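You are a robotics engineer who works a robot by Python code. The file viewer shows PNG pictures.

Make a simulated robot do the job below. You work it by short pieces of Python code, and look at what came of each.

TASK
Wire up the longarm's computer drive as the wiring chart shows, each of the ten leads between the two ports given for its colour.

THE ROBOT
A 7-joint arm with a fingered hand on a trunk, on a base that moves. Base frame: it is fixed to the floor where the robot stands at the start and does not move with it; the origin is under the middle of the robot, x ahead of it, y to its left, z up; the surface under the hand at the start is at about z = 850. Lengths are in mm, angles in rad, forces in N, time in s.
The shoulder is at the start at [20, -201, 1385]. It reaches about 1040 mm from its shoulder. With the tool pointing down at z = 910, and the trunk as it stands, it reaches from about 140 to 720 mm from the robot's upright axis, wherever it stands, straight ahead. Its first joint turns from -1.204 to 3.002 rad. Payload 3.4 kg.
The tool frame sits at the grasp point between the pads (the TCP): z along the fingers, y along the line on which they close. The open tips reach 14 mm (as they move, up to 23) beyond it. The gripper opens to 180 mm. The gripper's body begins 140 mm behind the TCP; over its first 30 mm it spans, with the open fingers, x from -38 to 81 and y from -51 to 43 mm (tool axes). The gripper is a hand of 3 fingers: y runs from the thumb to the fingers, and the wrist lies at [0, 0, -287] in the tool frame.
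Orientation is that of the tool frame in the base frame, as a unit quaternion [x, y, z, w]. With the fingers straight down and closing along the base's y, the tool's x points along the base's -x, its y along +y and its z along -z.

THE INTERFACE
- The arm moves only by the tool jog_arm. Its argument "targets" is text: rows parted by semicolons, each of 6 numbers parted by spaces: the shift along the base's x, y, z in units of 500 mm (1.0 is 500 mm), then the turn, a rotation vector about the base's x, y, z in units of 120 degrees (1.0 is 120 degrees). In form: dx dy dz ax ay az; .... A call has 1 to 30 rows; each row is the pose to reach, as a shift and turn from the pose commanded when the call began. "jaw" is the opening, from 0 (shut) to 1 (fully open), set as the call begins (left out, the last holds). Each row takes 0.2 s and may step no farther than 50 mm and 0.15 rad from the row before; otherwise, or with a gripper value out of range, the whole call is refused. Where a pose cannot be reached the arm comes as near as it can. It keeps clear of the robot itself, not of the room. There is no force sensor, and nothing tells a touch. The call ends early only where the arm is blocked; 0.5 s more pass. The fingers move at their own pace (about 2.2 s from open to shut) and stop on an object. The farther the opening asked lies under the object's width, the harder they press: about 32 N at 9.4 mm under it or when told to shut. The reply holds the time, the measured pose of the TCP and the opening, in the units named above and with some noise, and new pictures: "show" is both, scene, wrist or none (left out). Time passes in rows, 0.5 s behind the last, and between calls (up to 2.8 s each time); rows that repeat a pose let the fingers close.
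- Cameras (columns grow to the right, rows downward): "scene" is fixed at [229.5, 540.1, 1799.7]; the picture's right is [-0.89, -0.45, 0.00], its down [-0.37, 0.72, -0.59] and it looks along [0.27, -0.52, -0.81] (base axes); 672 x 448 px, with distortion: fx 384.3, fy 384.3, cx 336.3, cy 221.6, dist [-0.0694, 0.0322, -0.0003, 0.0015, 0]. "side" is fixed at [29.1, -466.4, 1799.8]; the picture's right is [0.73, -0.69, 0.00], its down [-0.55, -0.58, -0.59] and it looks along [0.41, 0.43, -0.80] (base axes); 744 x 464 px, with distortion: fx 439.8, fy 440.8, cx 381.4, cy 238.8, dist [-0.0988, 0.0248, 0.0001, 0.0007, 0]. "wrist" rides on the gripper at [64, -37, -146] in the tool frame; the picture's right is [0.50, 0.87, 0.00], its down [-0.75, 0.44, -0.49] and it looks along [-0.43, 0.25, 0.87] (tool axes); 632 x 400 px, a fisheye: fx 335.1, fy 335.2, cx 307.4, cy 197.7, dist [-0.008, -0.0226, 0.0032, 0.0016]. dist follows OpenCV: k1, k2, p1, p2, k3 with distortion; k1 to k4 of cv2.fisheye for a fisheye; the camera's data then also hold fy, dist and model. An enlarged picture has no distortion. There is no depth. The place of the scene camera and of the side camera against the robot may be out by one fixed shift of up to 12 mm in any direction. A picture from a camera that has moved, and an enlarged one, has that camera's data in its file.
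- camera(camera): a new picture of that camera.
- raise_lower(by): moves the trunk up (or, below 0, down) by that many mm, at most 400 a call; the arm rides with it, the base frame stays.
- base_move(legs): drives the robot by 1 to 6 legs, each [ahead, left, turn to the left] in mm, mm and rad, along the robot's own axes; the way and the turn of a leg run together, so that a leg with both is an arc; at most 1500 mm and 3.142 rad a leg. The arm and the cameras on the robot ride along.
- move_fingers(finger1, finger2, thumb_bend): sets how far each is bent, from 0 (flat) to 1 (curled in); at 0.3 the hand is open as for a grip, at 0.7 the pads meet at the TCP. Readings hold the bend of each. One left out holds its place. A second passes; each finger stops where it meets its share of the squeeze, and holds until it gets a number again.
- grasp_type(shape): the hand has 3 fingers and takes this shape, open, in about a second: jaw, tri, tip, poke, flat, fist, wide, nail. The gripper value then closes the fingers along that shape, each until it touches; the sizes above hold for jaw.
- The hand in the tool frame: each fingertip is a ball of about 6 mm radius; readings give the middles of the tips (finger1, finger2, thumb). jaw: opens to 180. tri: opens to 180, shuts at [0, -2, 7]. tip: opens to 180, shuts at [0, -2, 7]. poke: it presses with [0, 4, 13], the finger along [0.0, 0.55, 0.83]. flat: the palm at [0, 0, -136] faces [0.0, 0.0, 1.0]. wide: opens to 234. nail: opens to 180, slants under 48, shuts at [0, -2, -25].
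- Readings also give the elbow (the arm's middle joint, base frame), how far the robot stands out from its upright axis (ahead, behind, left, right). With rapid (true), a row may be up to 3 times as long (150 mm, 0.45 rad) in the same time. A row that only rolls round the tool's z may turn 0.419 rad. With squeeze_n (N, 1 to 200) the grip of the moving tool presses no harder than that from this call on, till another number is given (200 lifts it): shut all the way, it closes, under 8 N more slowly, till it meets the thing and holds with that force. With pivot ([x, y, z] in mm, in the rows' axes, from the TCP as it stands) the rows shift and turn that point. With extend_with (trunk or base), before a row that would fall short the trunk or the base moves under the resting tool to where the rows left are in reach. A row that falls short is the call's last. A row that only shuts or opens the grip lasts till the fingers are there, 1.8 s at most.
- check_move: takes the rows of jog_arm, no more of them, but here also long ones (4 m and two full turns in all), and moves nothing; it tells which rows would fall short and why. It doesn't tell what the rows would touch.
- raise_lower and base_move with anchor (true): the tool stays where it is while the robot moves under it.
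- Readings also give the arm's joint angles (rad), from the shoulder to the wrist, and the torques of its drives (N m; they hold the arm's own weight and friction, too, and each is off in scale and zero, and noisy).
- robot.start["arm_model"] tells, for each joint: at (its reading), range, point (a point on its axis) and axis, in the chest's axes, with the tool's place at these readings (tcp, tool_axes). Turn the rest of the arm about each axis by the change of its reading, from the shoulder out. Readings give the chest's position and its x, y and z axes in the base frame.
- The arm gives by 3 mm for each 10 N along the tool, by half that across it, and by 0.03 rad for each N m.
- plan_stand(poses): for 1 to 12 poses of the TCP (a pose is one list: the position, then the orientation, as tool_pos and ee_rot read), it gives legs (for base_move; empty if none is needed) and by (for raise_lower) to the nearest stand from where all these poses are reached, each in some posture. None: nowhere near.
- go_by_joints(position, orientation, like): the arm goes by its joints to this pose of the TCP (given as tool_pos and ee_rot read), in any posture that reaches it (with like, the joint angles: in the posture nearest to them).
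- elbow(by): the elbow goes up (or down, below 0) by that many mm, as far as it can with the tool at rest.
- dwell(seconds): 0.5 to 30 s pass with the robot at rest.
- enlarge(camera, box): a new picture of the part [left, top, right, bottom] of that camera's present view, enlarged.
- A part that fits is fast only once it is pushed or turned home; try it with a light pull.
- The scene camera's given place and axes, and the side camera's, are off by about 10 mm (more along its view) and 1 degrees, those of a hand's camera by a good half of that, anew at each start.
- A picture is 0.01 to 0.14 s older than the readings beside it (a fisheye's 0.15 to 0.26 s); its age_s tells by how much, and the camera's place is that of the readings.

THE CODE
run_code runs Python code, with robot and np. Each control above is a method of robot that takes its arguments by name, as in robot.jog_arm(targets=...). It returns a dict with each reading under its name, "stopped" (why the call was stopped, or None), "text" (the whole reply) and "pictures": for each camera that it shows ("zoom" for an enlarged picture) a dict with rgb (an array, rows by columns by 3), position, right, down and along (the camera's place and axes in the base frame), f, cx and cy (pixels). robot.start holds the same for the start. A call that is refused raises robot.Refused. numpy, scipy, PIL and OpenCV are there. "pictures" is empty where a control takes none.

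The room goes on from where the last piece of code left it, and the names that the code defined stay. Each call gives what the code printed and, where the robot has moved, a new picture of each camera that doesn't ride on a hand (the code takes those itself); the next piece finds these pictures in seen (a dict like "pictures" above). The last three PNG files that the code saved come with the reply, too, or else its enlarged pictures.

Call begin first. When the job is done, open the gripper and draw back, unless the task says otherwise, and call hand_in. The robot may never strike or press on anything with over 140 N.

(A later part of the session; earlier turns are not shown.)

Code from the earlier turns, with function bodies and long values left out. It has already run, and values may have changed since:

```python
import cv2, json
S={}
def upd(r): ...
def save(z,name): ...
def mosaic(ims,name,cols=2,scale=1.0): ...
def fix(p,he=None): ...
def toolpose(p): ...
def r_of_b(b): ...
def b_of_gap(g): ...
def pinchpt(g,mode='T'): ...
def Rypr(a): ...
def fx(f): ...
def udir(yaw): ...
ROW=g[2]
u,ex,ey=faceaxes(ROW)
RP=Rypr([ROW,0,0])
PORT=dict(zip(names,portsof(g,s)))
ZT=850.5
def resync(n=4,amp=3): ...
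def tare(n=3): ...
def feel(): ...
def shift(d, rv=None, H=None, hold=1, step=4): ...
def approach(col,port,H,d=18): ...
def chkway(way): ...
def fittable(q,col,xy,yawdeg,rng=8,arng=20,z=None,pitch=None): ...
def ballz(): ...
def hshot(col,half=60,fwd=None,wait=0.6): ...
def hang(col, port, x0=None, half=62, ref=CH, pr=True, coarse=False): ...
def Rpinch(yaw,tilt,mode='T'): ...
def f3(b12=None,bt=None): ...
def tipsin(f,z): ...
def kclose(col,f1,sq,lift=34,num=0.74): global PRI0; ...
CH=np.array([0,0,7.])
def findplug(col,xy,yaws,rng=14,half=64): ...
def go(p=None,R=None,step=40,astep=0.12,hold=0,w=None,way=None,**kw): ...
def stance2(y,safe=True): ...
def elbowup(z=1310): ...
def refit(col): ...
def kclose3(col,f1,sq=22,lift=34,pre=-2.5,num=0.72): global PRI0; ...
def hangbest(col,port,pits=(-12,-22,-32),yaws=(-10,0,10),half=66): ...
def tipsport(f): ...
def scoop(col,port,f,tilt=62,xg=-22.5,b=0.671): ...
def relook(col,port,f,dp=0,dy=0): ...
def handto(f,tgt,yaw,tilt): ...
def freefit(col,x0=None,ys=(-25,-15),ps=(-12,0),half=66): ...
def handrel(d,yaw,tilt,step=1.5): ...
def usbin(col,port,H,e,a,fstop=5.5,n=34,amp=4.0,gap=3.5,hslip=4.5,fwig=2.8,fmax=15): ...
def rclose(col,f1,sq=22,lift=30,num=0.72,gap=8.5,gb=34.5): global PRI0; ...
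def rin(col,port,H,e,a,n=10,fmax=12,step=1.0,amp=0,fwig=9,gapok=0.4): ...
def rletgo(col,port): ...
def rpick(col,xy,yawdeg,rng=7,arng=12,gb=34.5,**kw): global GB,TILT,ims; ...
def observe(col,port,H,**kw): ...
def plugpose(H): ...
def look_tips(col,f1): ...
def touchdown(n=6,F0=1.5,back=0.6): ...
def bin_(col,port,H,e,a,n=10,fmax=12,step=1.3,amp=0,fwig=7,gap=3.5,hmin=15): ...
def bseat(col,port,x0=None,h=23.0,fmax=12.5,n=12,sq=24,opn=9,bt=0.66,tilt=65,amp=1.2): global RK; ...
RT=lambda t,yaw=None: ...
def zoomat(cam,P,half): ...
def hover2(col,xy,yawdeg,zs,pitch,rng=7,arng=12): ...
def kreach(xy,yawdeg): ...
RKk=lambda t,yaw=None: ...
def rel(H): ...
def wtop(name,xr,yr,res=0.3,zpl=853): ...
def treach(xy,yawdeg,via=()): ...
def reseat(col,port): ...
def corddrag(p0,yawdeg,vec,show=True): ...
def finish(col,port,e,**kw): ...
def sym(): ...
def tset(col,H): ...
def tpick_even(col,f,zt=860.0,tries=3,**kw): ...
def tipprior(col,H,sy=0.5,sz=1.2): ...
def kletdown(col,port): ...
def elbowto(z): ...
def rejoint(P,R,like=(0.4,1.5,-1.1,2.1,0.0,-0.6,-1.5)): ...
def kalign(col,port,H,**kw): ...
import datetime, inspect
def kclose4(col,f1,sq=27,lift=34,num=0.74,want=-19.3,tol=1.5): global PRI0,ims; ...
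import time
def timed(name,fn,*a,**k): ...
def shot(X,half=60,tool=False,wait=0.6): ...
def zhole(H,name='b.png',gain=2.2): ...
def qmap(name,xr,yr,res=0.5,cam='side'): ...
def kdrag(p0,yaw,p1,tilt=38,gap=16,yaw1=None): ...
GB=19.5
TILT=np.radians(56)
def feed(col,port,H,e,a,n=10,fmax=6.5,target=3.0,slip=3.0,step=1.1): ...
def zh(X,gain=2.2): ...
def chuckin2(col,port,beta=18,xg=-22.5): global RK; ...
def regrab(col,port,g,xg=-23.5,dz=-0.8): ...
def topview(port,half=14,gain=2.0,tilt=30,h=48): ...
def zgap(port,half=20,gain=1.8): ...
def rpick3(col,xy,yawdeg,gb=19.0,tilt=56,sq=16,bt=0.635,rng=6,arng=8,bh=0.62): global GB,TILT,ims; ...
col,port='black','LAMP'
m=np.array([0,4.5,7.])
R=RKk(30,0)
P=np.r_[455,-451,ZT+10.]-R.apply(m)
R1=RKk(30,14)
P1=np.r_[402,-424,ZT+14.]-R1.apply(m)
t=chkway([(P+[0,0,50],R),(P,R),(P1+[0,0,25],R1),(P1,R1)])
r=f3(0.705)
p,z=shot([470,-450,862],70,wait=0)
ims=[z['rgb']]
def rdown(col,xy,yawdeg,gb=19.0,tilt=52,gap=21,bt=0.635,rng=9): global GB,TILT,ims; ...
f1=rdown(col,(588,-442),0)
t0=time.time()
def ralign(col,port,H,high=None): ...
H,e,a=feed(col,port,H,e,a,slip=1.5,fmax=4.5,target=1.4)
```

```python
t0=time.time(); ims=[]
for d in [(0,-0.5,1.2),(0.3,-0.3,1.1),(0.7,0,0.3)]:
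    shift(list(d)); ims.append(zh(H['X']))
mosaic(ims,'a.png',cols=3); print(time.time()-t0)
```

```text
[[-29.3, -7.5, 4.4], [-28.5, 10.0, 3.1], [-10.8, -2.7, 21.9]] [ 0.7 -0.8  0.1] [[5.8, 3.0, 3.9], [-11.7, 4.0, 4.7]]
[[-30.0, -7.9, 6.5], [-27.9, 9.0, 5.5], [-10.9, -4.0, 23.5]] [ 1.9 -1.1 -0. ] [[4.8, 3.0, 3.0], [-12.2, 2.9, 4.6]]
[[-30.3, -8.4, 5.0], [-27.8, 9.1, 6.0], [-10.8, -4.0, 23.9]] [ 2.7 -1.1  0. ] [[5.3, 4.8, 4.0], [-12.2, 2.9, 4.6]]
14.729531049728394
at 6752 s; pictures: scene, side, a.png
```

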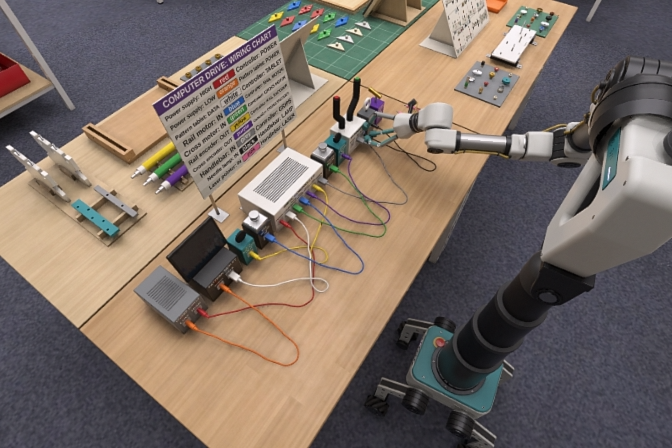

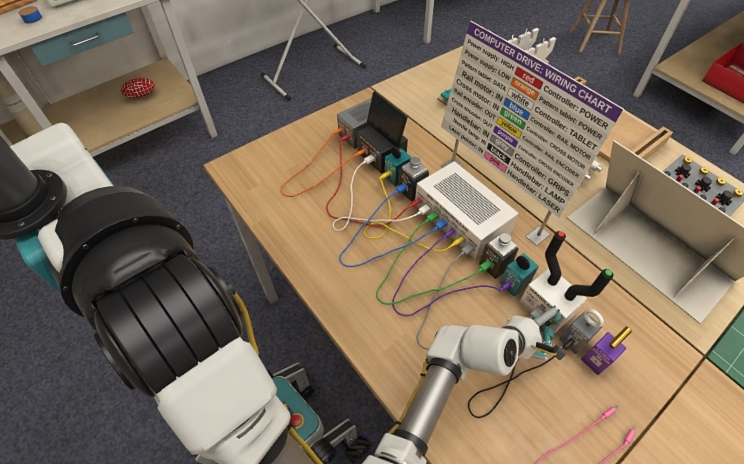

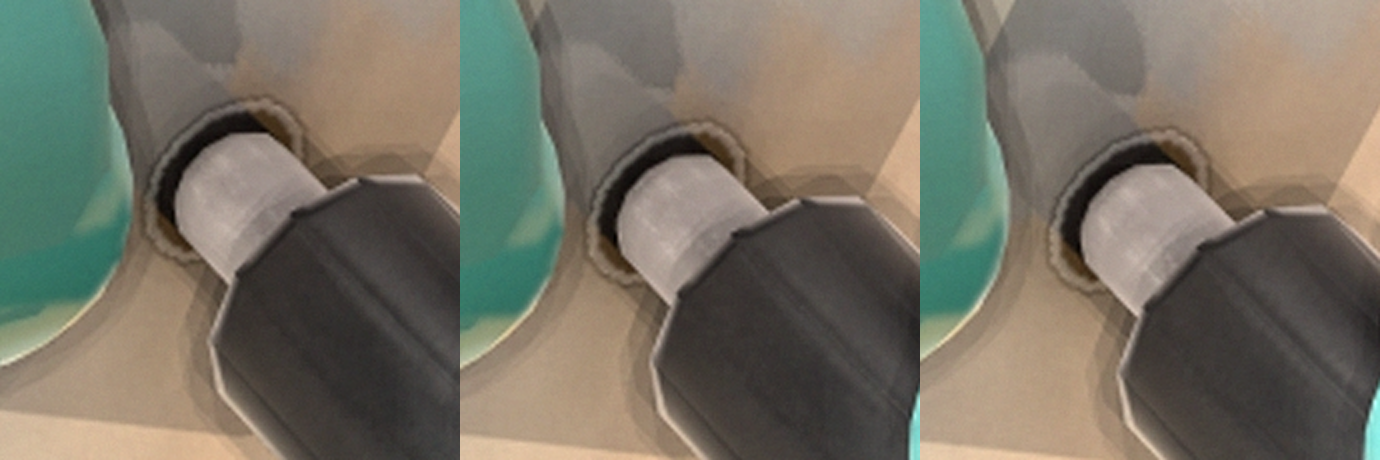

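```python
t0=time.time(); ims=[]
for d in [(1.1,0.9,0.0),(1.1,-1.2,0.3),(0.9,0.6,-0.6)]:
    shift(list(d)); ims.append(zh(H['X']))
    T=np.array(S['last']['fingertips'])
    if T[0,0]-T[1,0]<15.5: break
p,z=hshot(col,wait=0); mosaic(ims+[cv2.resize(z['rgb'],(460,460))],'a.png',cols=4); print(time.time()-t0)
```

```text
[[-27.9, -4.2, 8.6], [-25.4, 5.3, 7.0], [-8.3, -3.2, 23.7]] [ 1.2 -0.7 -0.4] [[2.1, 2.0, 1.3], [-7.5, 1.9, 3.9]]
6.564885854721069
at 6754 s; pictures: scene, side, a.png
```

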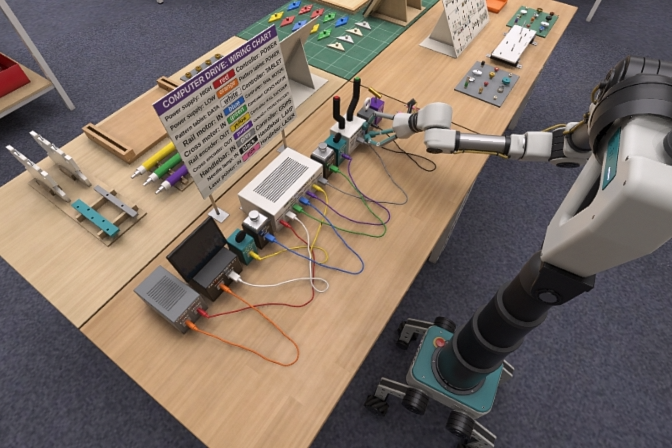

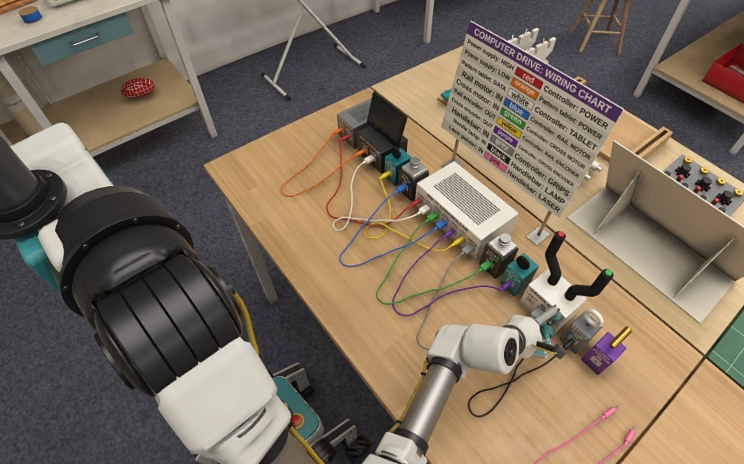

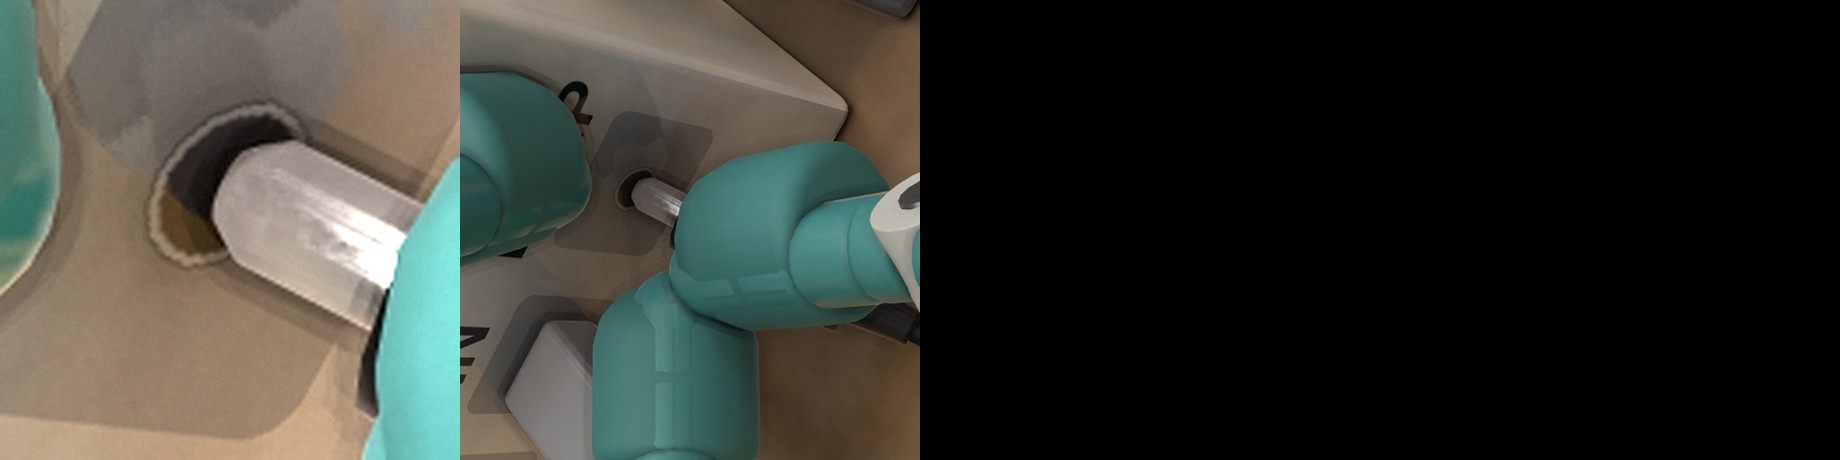

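```python
t0=time.time(); COPEN=(0.648,0.62)
shift([-4,0,9],step=4); f3(0.63,0.62); shift([-10,0,0],step=5)
f=hangbest(col,port,pits=(-14,-24,-34),yaws=(-6,6,18)); S['hx'][5]=0; save(f['im'],'a.png'); print(time.time()-t0)
```

```text
tip [ 0.1  0.1 -0.4] ang [  8.1 -27.1  -7. ] tips [[-28.2, -17.3, 25.2], [-22.4, 19.7, 27.2], [6.6, -5.6, 39.5]] g 0.80
14.930553913116455
at 6757 s; pictures: scene, side, a.png
```

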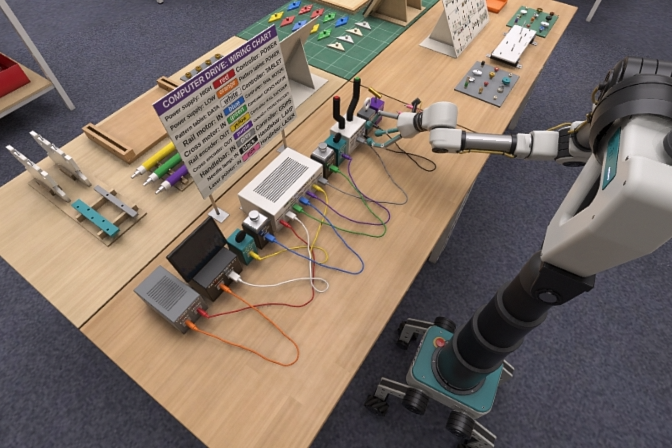

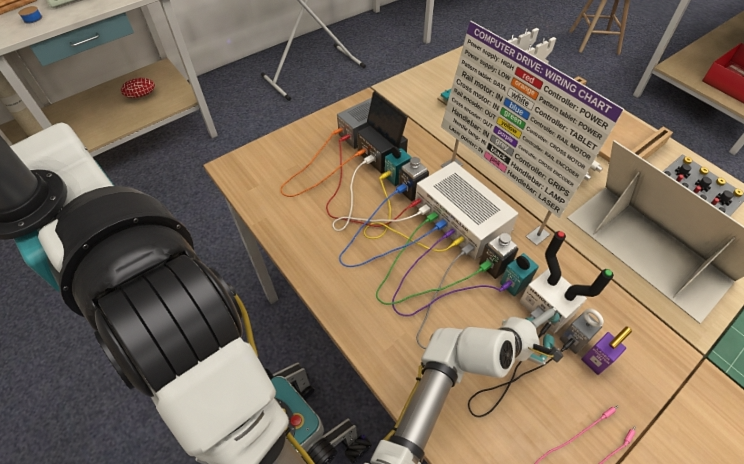

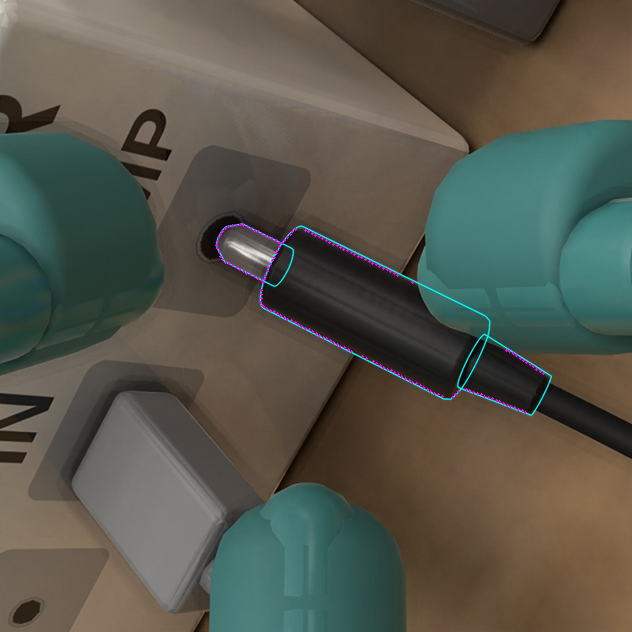

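```python
t0=time.time()
x0=np.array(S['hx'],float); X=f['X']; RK=Rpinch(ROW+np.radians(3),np.radians(69),'K'); pp=lambda d:X+RP.apply(x0[:3]+Rypr(x0[3:]).apply(d))
f3(0.648,0.63)
Pa=pp([-22,0,16])-RK.apply(CH)-6*u; Pb=pp([-20,0,1.0])-RK.apply(CH); print(chkway([(Pa,RK),(Pb,RK)]))
go(Pa,RK,step=4,astep=0.04,hold=1); tare(1)
g=hang(col,port,x0,half=60); ims=[g['im']]
if g['good']>0.3:
    tp,tR=toolpose(g['z']); shift(RP.inv().apply(g['o']+g['R'].apply([-20,0,1.0])-(tp+tR.apply(CH))),step=3)
    g=hang(col,port,half=60); ims.append(g['im'])
mosaic(ims,'a.png',cols=2); print(time.time()-t0)
```

```text
every row is in reach
depth 2.0 ang [  0.3 -44.1   0. ] tips [[-31.5, -20.8, 24.3], [-32.4, 14.2, 25.3], [-1.7, -3.3, 37.9]] g 0.65 ncc 0.97 F [-0.8  0.1  0.3]
depth 1.0 ang [  4.4 -49.3   0.1] tips [[-28.0, -15.9, 1.6], [-27.2, 19.1, 0.7], [3.3, 1.3, 10.3]] g 0.32 ncc 0.92 F [ 5.3  0.6 -3.4]
37.481508016586304
at 6764 s; pictures: scene, side, a.png
```

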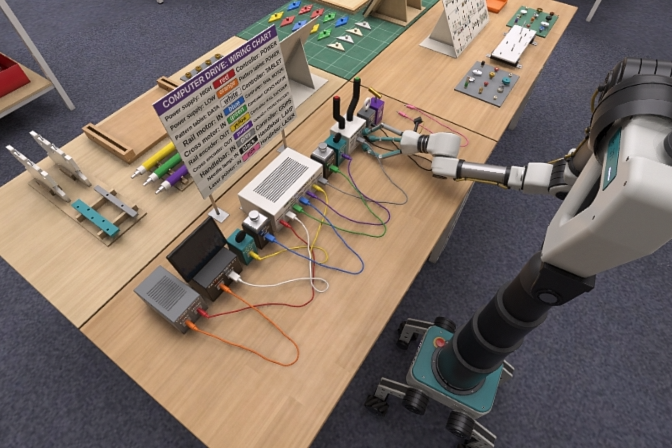

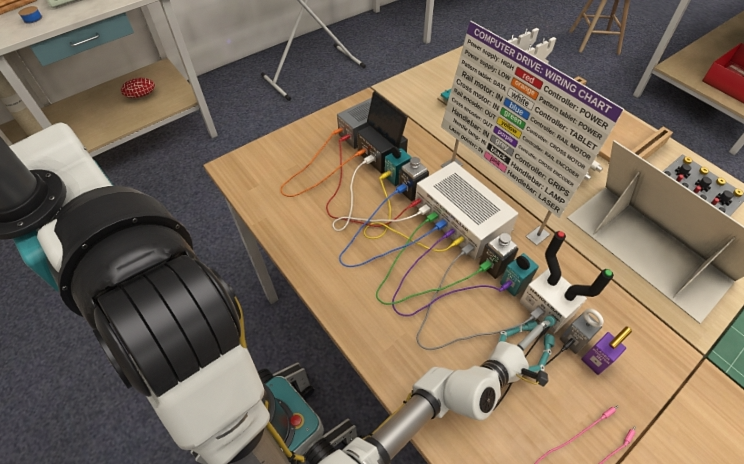

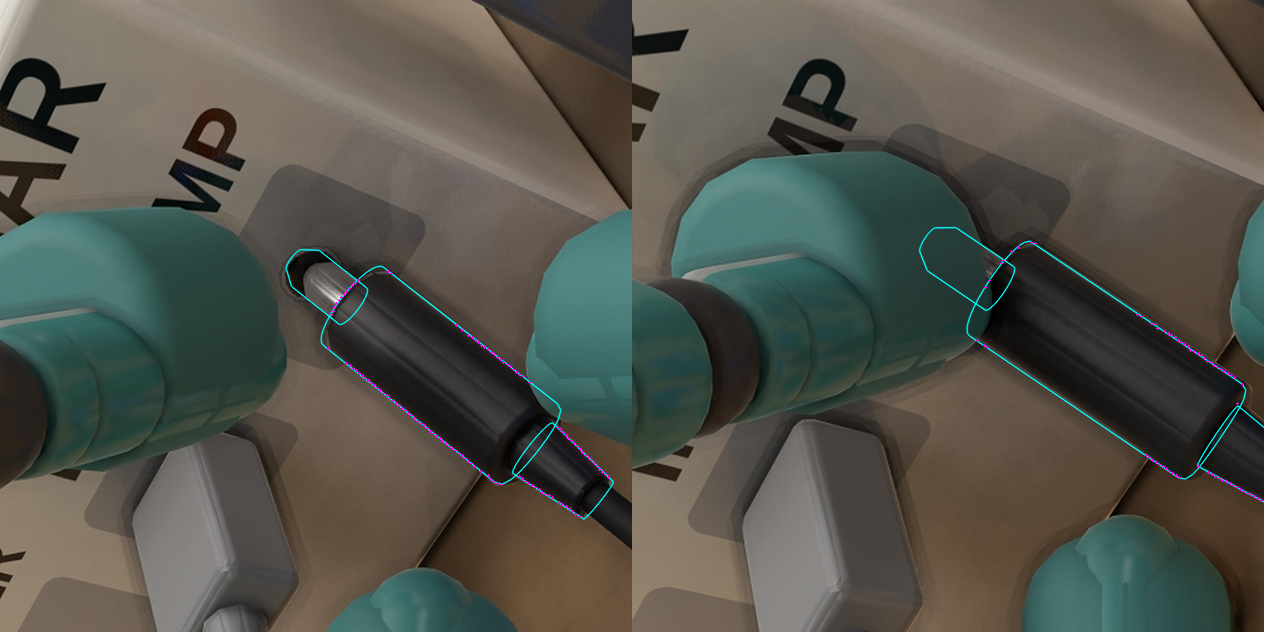

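```python
t0=time.time(); print(RP.inv().apply(Pb-S['p']))
go(Pb,RK,step=3,hold=1)
f=hangbest(col,port,pits=(-26,-34),yaws=(2,10),half=60); S['hx'][5]=0; save(f['im'],'a.png'); tp,tR=toolpose(f['z']); print('CH in plug',f['R'].inv().apply(tp+tR.apply(CH)-f['o']),CH,np.round(feel(),1),time.time()-t0)
```

```text
[-6.76 -2.23  5.4 ]
tip [1.6 0.4 0.1] ang [  7.4 -35.2  -1.3] tips [[-29.9, -16.3, 1.2], [-27.4, 18.6, 0.3], [-2.0, 0.2, 18.2]] g 0.68
CH in plug [-20.28   0.56   5.95] [0. 0. 7.] [ 1.5  0.4 -0.7] 15.192805767059326
at 6766 s; pictures: scene, side, a.png
```

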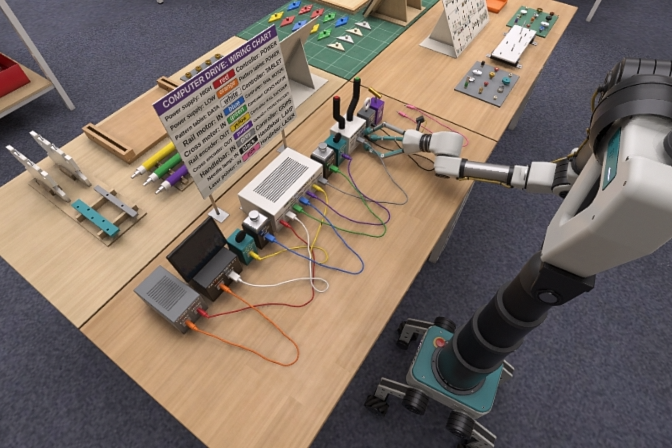

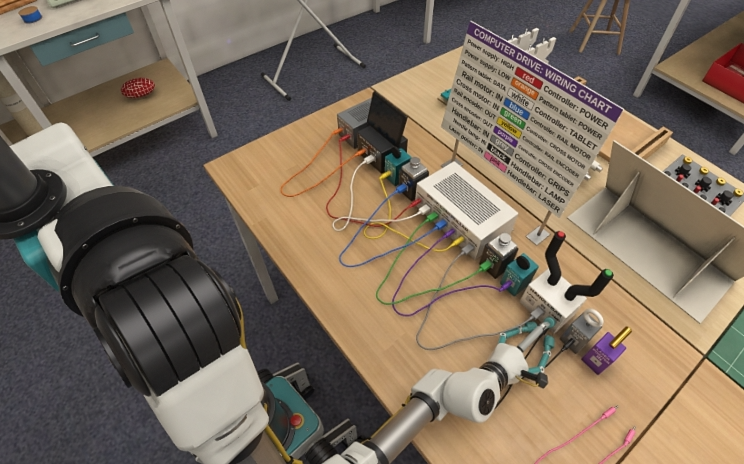

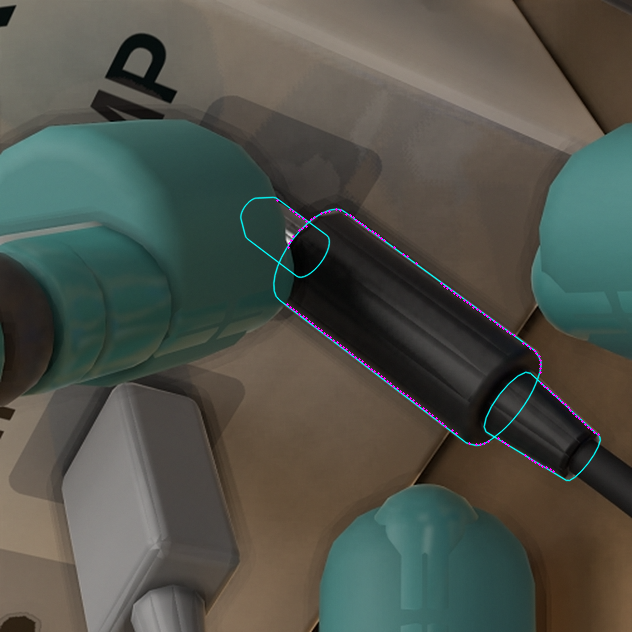

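```python
t0=time.time(); X=f['X']; S['X']=X; ims=[]
shift([3.0,-0.8,-4.4],step=2); go(hold=1,squeeze_n=8); r=f3(0.695); print(r['fingertips'],np.round(feel(),1))
def pinch_port():
    p,z=shot(X-14*u,50,wait=0.5); tp,tR=toolpose(z); T=np.array(S['last']['fingertips']); m=RP.inv().apply(tp+tR.apply(T[:2].mean(0))-X); ims.append(cv2.resize(z['rgb'],(460,460))); print(np.round(m,1),np.round(feel(),1),T[:2].tolist()); return m
m=pinch_port(); L=np.linalg.norm(m-[1.5,0,0]); 
for pit in (-27,-19):
    d=np.array([1.5-L*np.cos(np.radians(pit))+0.6,m[1]*0.6,L*np.sin(np.radians(pit))])-m; shift(d,step=2); m=pinch_port()
mosaic(ims,'a.png',cols=3); print(L, time.time()-t0)
```

```text
[[5.8, 2.9, 5.8], [-6.4, 3.0, 6.9], [0.5, -23.5, 6.6]] [ 1.9  0.5 -1.4]
[-23.5  -2.4 -19.8] [ 1.8  0.8 -2. ] [[6.7, 4.3, 8.4], [-5.7, 3.7, 8.2]]
[-27.7  -1.9 -15.3] [ 0.6  0.2 -0.2] [[8.5, 4.8, 8.5], [-6.9, 3.9, 7.2]]
[-28.7  -0.5 -10.7] [ 1.1  0.3 -0.4] [[8.5, 4.8, 8.5], [-6.9, 3.9, 7.2]]
31.981904918847366 32.69178128242493
at 6772 s; pictures: scene, side, a.png
```

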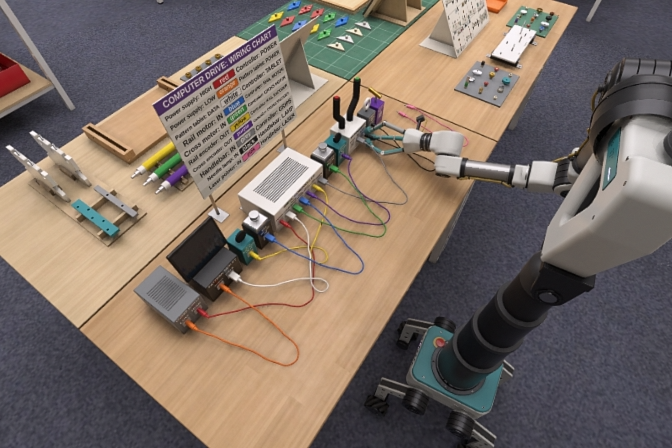

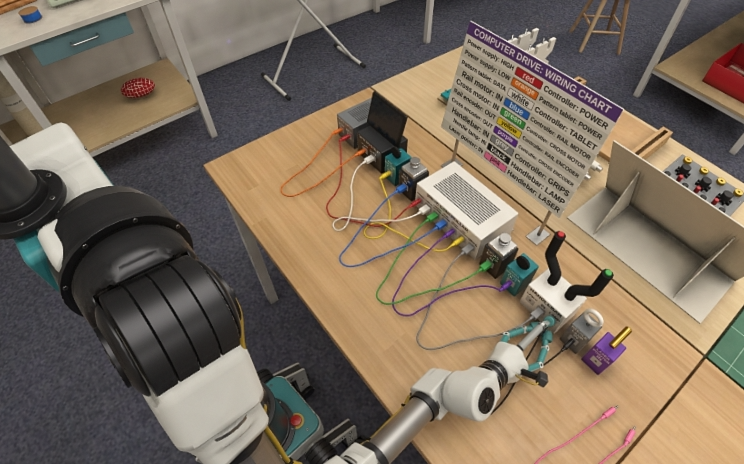

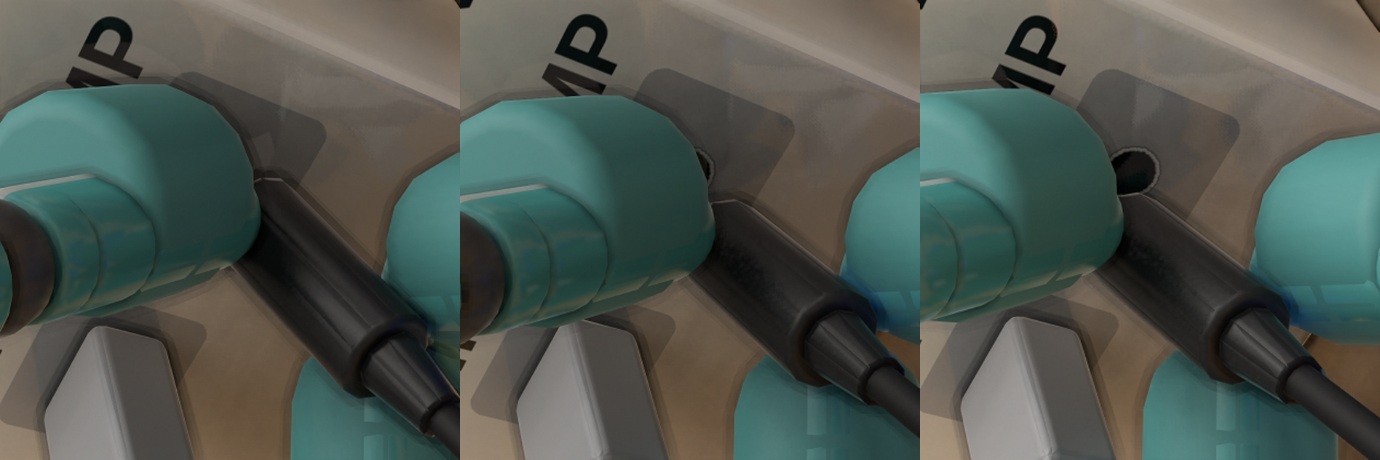

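```python
t0=time.time(); ims=[]
shift([-7,0,0],step=2)
def look():
    p,z=shot(S['p']+S['R'].apply([0,0,7]),50,wait=0.5); ims.append(cv2.resize(z['rgb'],(500,500))); print(S['last']['fingertips'],np.round(feel(),1)); return z
z=look()
f3(None,0.66); z=look()
go(hold=1,squeeze_n=14); f3(0.72,0.688); z=look()
mosaic(ims,'a.png',cols=3); print(time.time()-t0)
```

```text
[[8.5, 4.8, 8.5], [-6.9, 3.9, 7.2], [-0.6, -22.0, 6.8]] [ 0.9  0.5 -0.6]
[[6.4, 6.5, 8.1], [-6.4, 7.4, 7.0], [-0.2, -14.3, 7.8]] [ 0.6  0.5 -0.4]
[[7.7, 4.8, 8.3], [-5.2, 2.7, 6.3], [0.1, -12.8, 7.9]] [-0.4  0.3  0.2]
32.38443064689636
at 6779 s; pictures: scene, side, a.png
```

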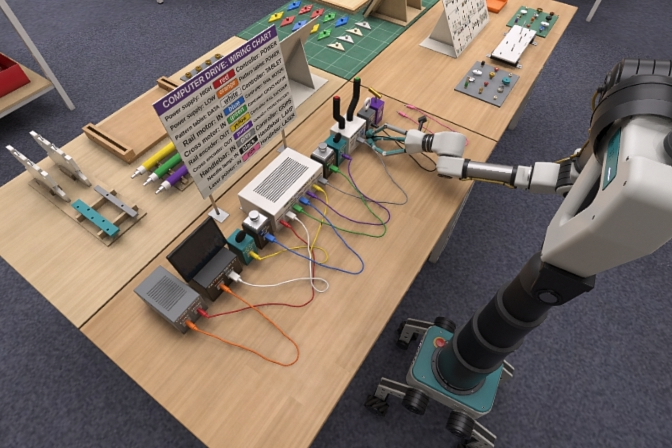

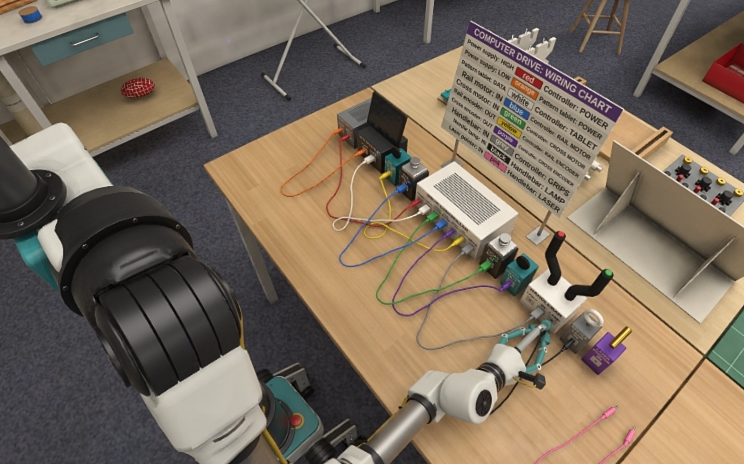

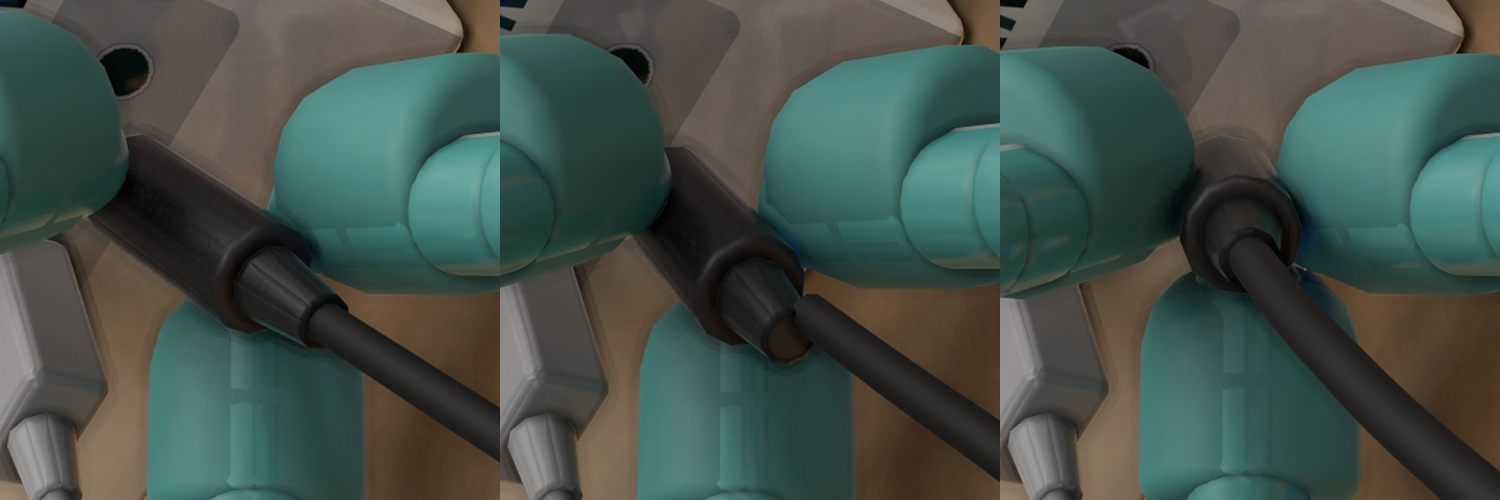

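```python
t0=time.time()
shift([-25,0,6],step=8); R=RKk(60,-6); Pq=np.array([528,-398,872.])-R.apply(CH)
go(Pq+[0,0,14],R,step=10); f3(None,0.64); go(Pq,R,step=5,hold=1); print(np.round(feel(),1)); f3(0.635,0.61); go(Pq+[-15,0,45],R,step=10,hold=1); upd(robot.dwell(seconds=1))
f=findplug(col,(548,-402),(-20,0,20),rng=16,half=75); print(fx(f)); save(f['im'],'a.png'); print(time.time()-t0)
```

```text
[-5.9  0.8  2.6]
[ 537.01 -418.45  856.45] ypr [-30.41  -0.     0.  ] good 0.20 rms 0.56
41.28129863739014
at 6788 s; pictures: scene, side, a.png
```

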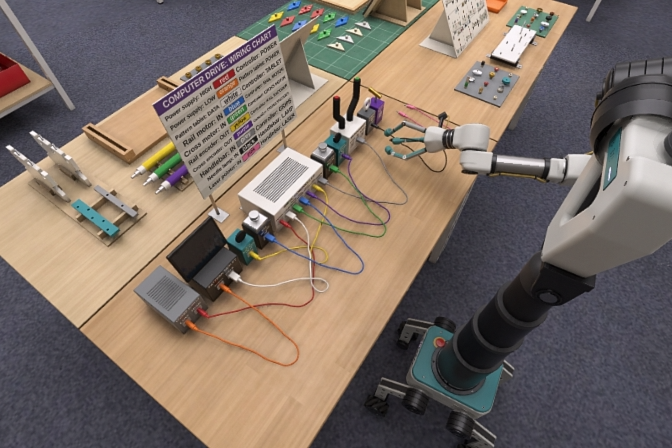

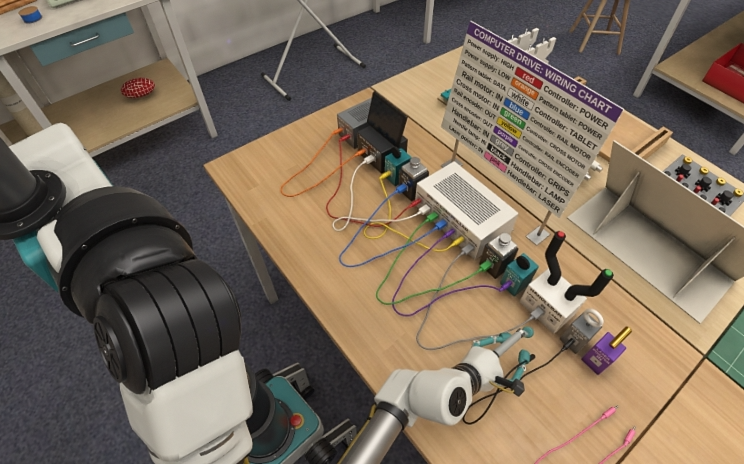

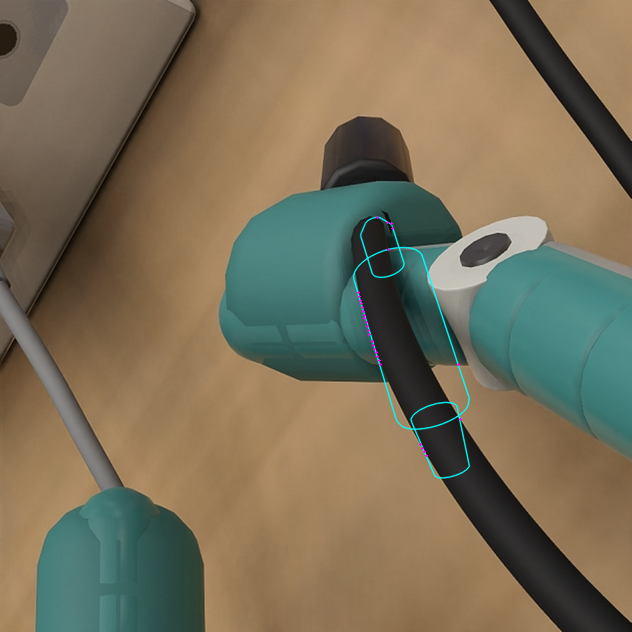

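```python
t0=time.time(); ims=[]
R=RKk(40,-6); Pq=np.array([515,-375,868.])-R.apply(CH); print(chkway([(Pq,R)]))
go(Pq+[0,0,20],R,step=10,astep=0.08); go(Pq,R,step=6,hold=1)
p,z=shot([530,-400,860],85,wait=0.5); ims.append(z['rgb'])
f3(0.585,0.6); go(Pq+[-6,-10,0],R,step=5,hold=1)
p,z=shot([530,-400,860],85,wait=0.5); ims.append(z['rgb']); mosaic(ims,'a.png',cols=2); print(ballz()-ZT,time.time()-t0)
```

```text
every row is in reach
[7.03 6.85] 30.445594549179077
at 6793 s; pictures: scene, side, a.png
```

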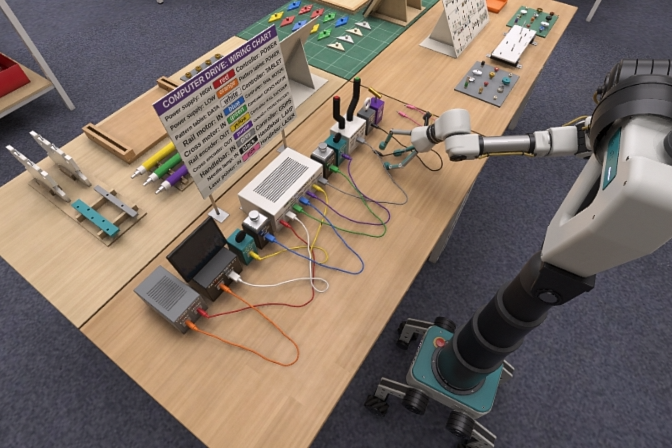

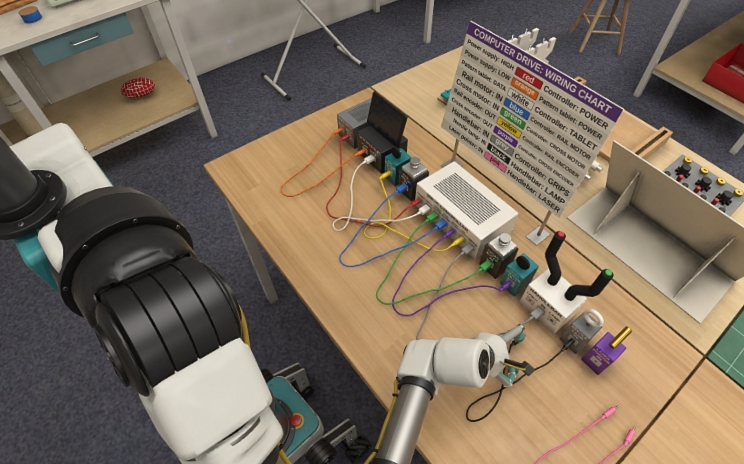

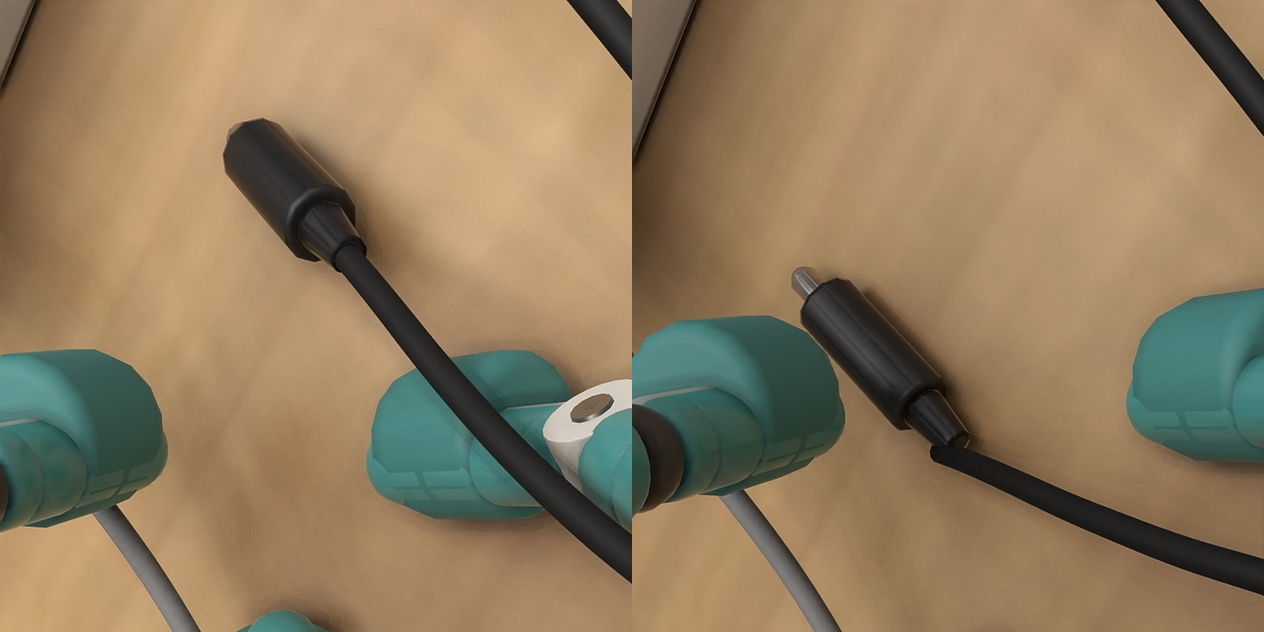

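```python
t0=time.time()
go(S['p']+[0,0,40],step=12,hold=1)
f=findplug(col,(560,-400),(-10,10),rng=14,half=70); print(fx(f)); save(f['im'],'b.png'); assert f['good']>0.45
f1=rdown(col,f['o'][:2],np.degrees(f['x'][3]),gb=19,tilt=56,gap=17.5,rng=5)
H=kclose(col,f1,16,30); mosaic(ims,'a.png',cols=4,scale=0.6); print('sym',sym(),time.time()-t0,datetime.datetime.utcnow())
```

```text
[ 548.02 -409.    856.45] ypr [27.32  0.   -0.  ] good 0.08 rms 0.45
Traceback (most recent call last):
  File "code464", line 3, in <module>
    f=findplug(col,(560,-400),(-10,10),rng=14,half=70); print(fx(f)); save(f['im'],'b.png'); assert f['good']>0.45
                                                                                                    ^^^^^^^^^^^^^^
AssertionError
at 6797 s; pictures: scene, side, b.png
```

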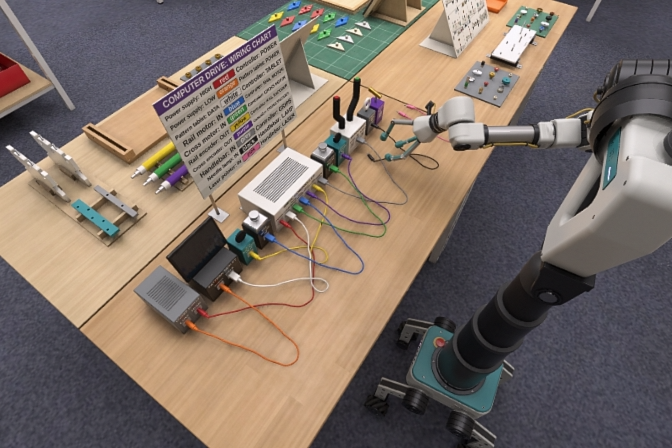

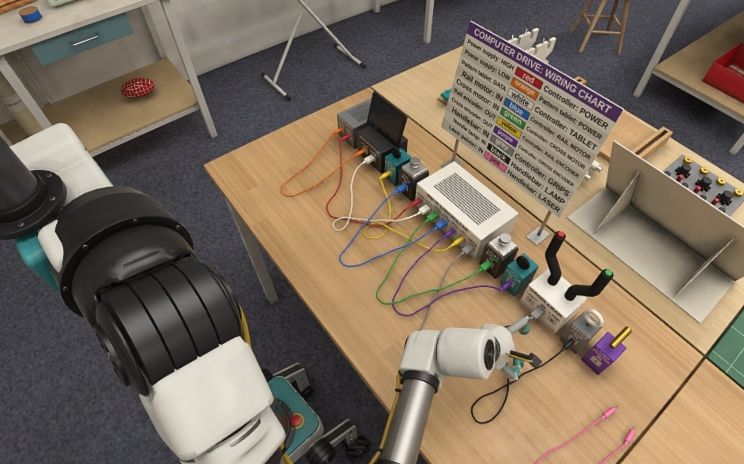

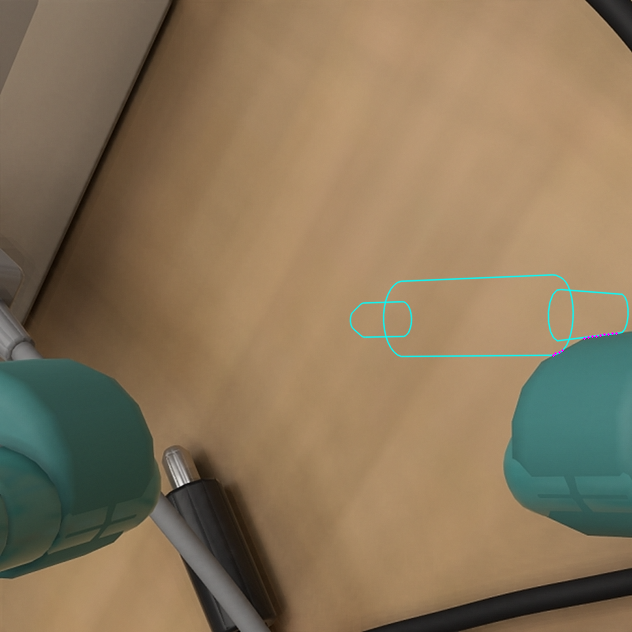

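```python
t0=time.time()
go(S['p']+[0,0,45],step=25); go(np.array([500,-590,965.]),RKk(40,-6))
mosaic([qmap(None,(280,660),(-560,-280),0.55,c) for c in ('side','scene')],'a.png'); print(time.time()-t0)
```

```text
9.619046926498413
at 6800 s; pictures: scene, side, a.png
```

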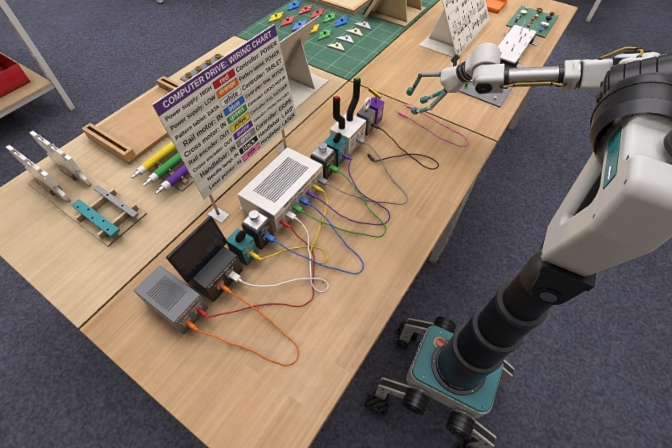

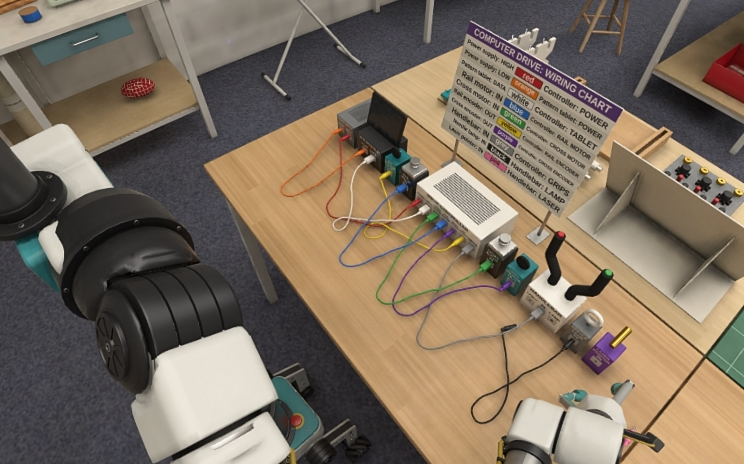

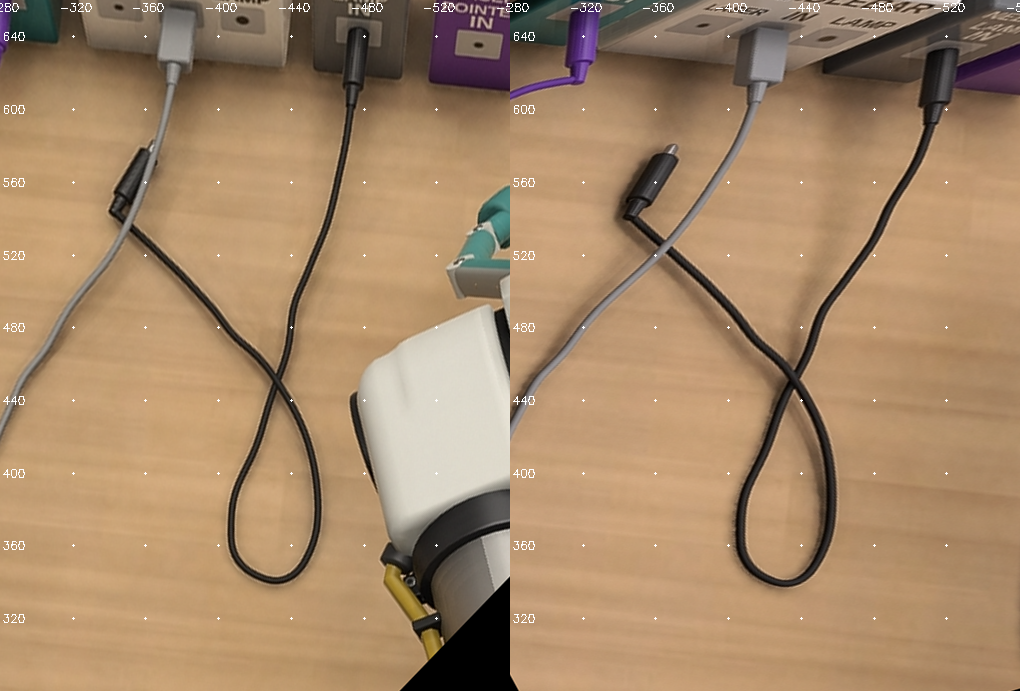

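```python
t0=time.time()
kdrag((374,-456),0,(335,-410),tilt=22,gap=15)
go(np.array([470,-590,965.]),RKk(40,-6))
mosaic([qmap(None,(260,660),(-540,-280),0.6,c) for c in ('side','scene')],'a.png'); print(S['last']['joint angles'], time.time()-t0)
```

```text
[ 0.2  0.7 -4.1] [5.02 4.56]
[[12.7, 7.6, 8.1], [-14.1, 6.2, 8.2]]
[-0.747, 1.133, 0.33, 1.927, 0.754, -0.632, -2.635] 45.950763463974
at 6816 s; pictures: scene, side, a.png
```

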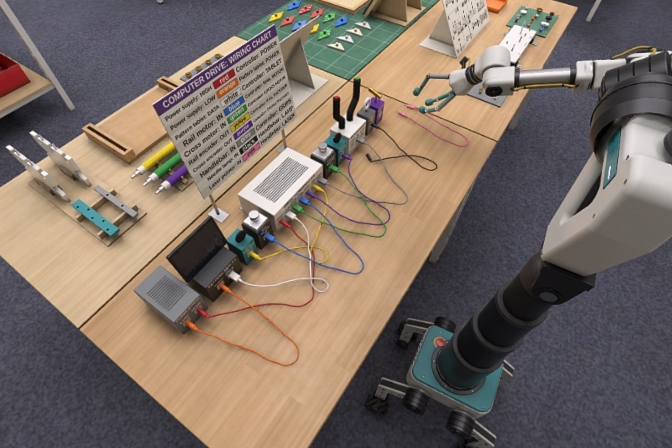

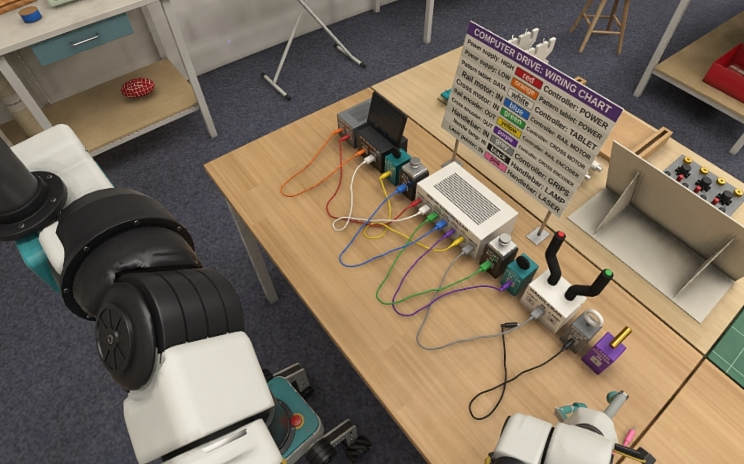

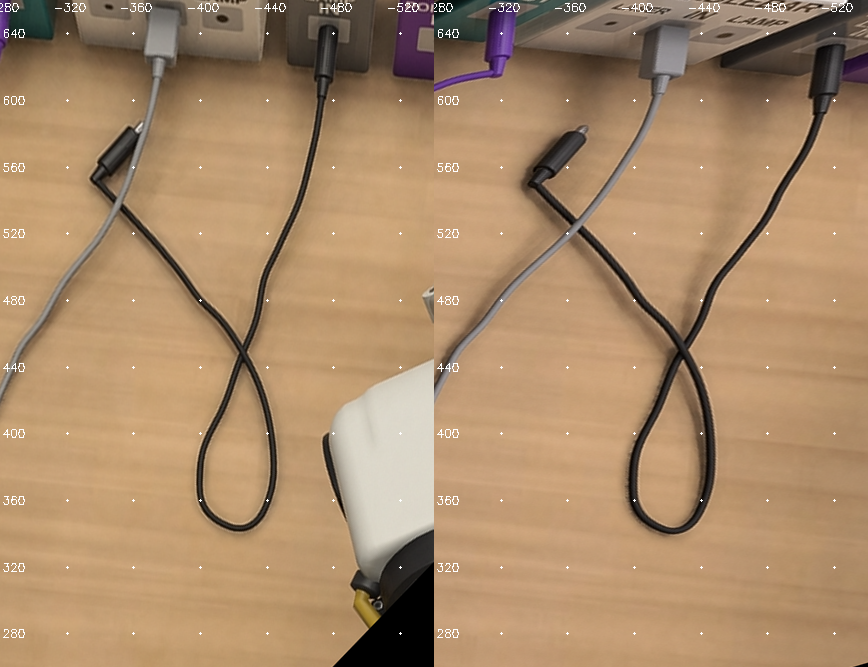

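```python
t0=time.time()
def kdrag(p0,yaw,p1,tilt=30,gap=16,yaw1=None):
    m=np.array([0,4.5,7.]); R=RKk(tilt,yaw); P=np.r_[p0,ZT+8.]-R.apply(m); R1=RKk(tilt,yaw if yaw1 is None else yaw1); P1=np.r_[p1,ZT+9.5]-R1.apply(m)
    t=chkway([(P+[0,0,50],R),(P,R),(P1,R1),(P1+[0,0,50],R1)]); assert t.startswith('every'),t
    go(P+[0,0,40],R); f3(b_of_gap(gap),0.58); go(P+[0,0,1.2],R,step=10,hold=1); print(ballz()-ZT)
    go(hold=1,squeeze_n=14); r=f3(0.707); print(r['fingertips'][:2])
    go(P1,R1,step=10,hold=1); f3(b_of_gap(gap+6)); go(P1+[0,0,50],step=15)
kdrag((372,-444),0,(328,-402),tilt=22,gap=15)
go(np.array([470,-590,965.]),RKk(40,-6))
mosaic([qmap(None,(260,660),(-540,-280),0.6,c) for c in ('side','scene')],'a.png'); print(S['last']['joint angles'], time.time()-t0)
```

```text
[6.18 7.03]
[[5.7, 4.9, 8.2], [-6.1, 2.4, 7.6]]
[-0.754, 1.145, 0.314, 1.92, 0.738, -0.609, -2.609] 32.56915760040283
at 6828 s; pictures: scene, side, a.png
```

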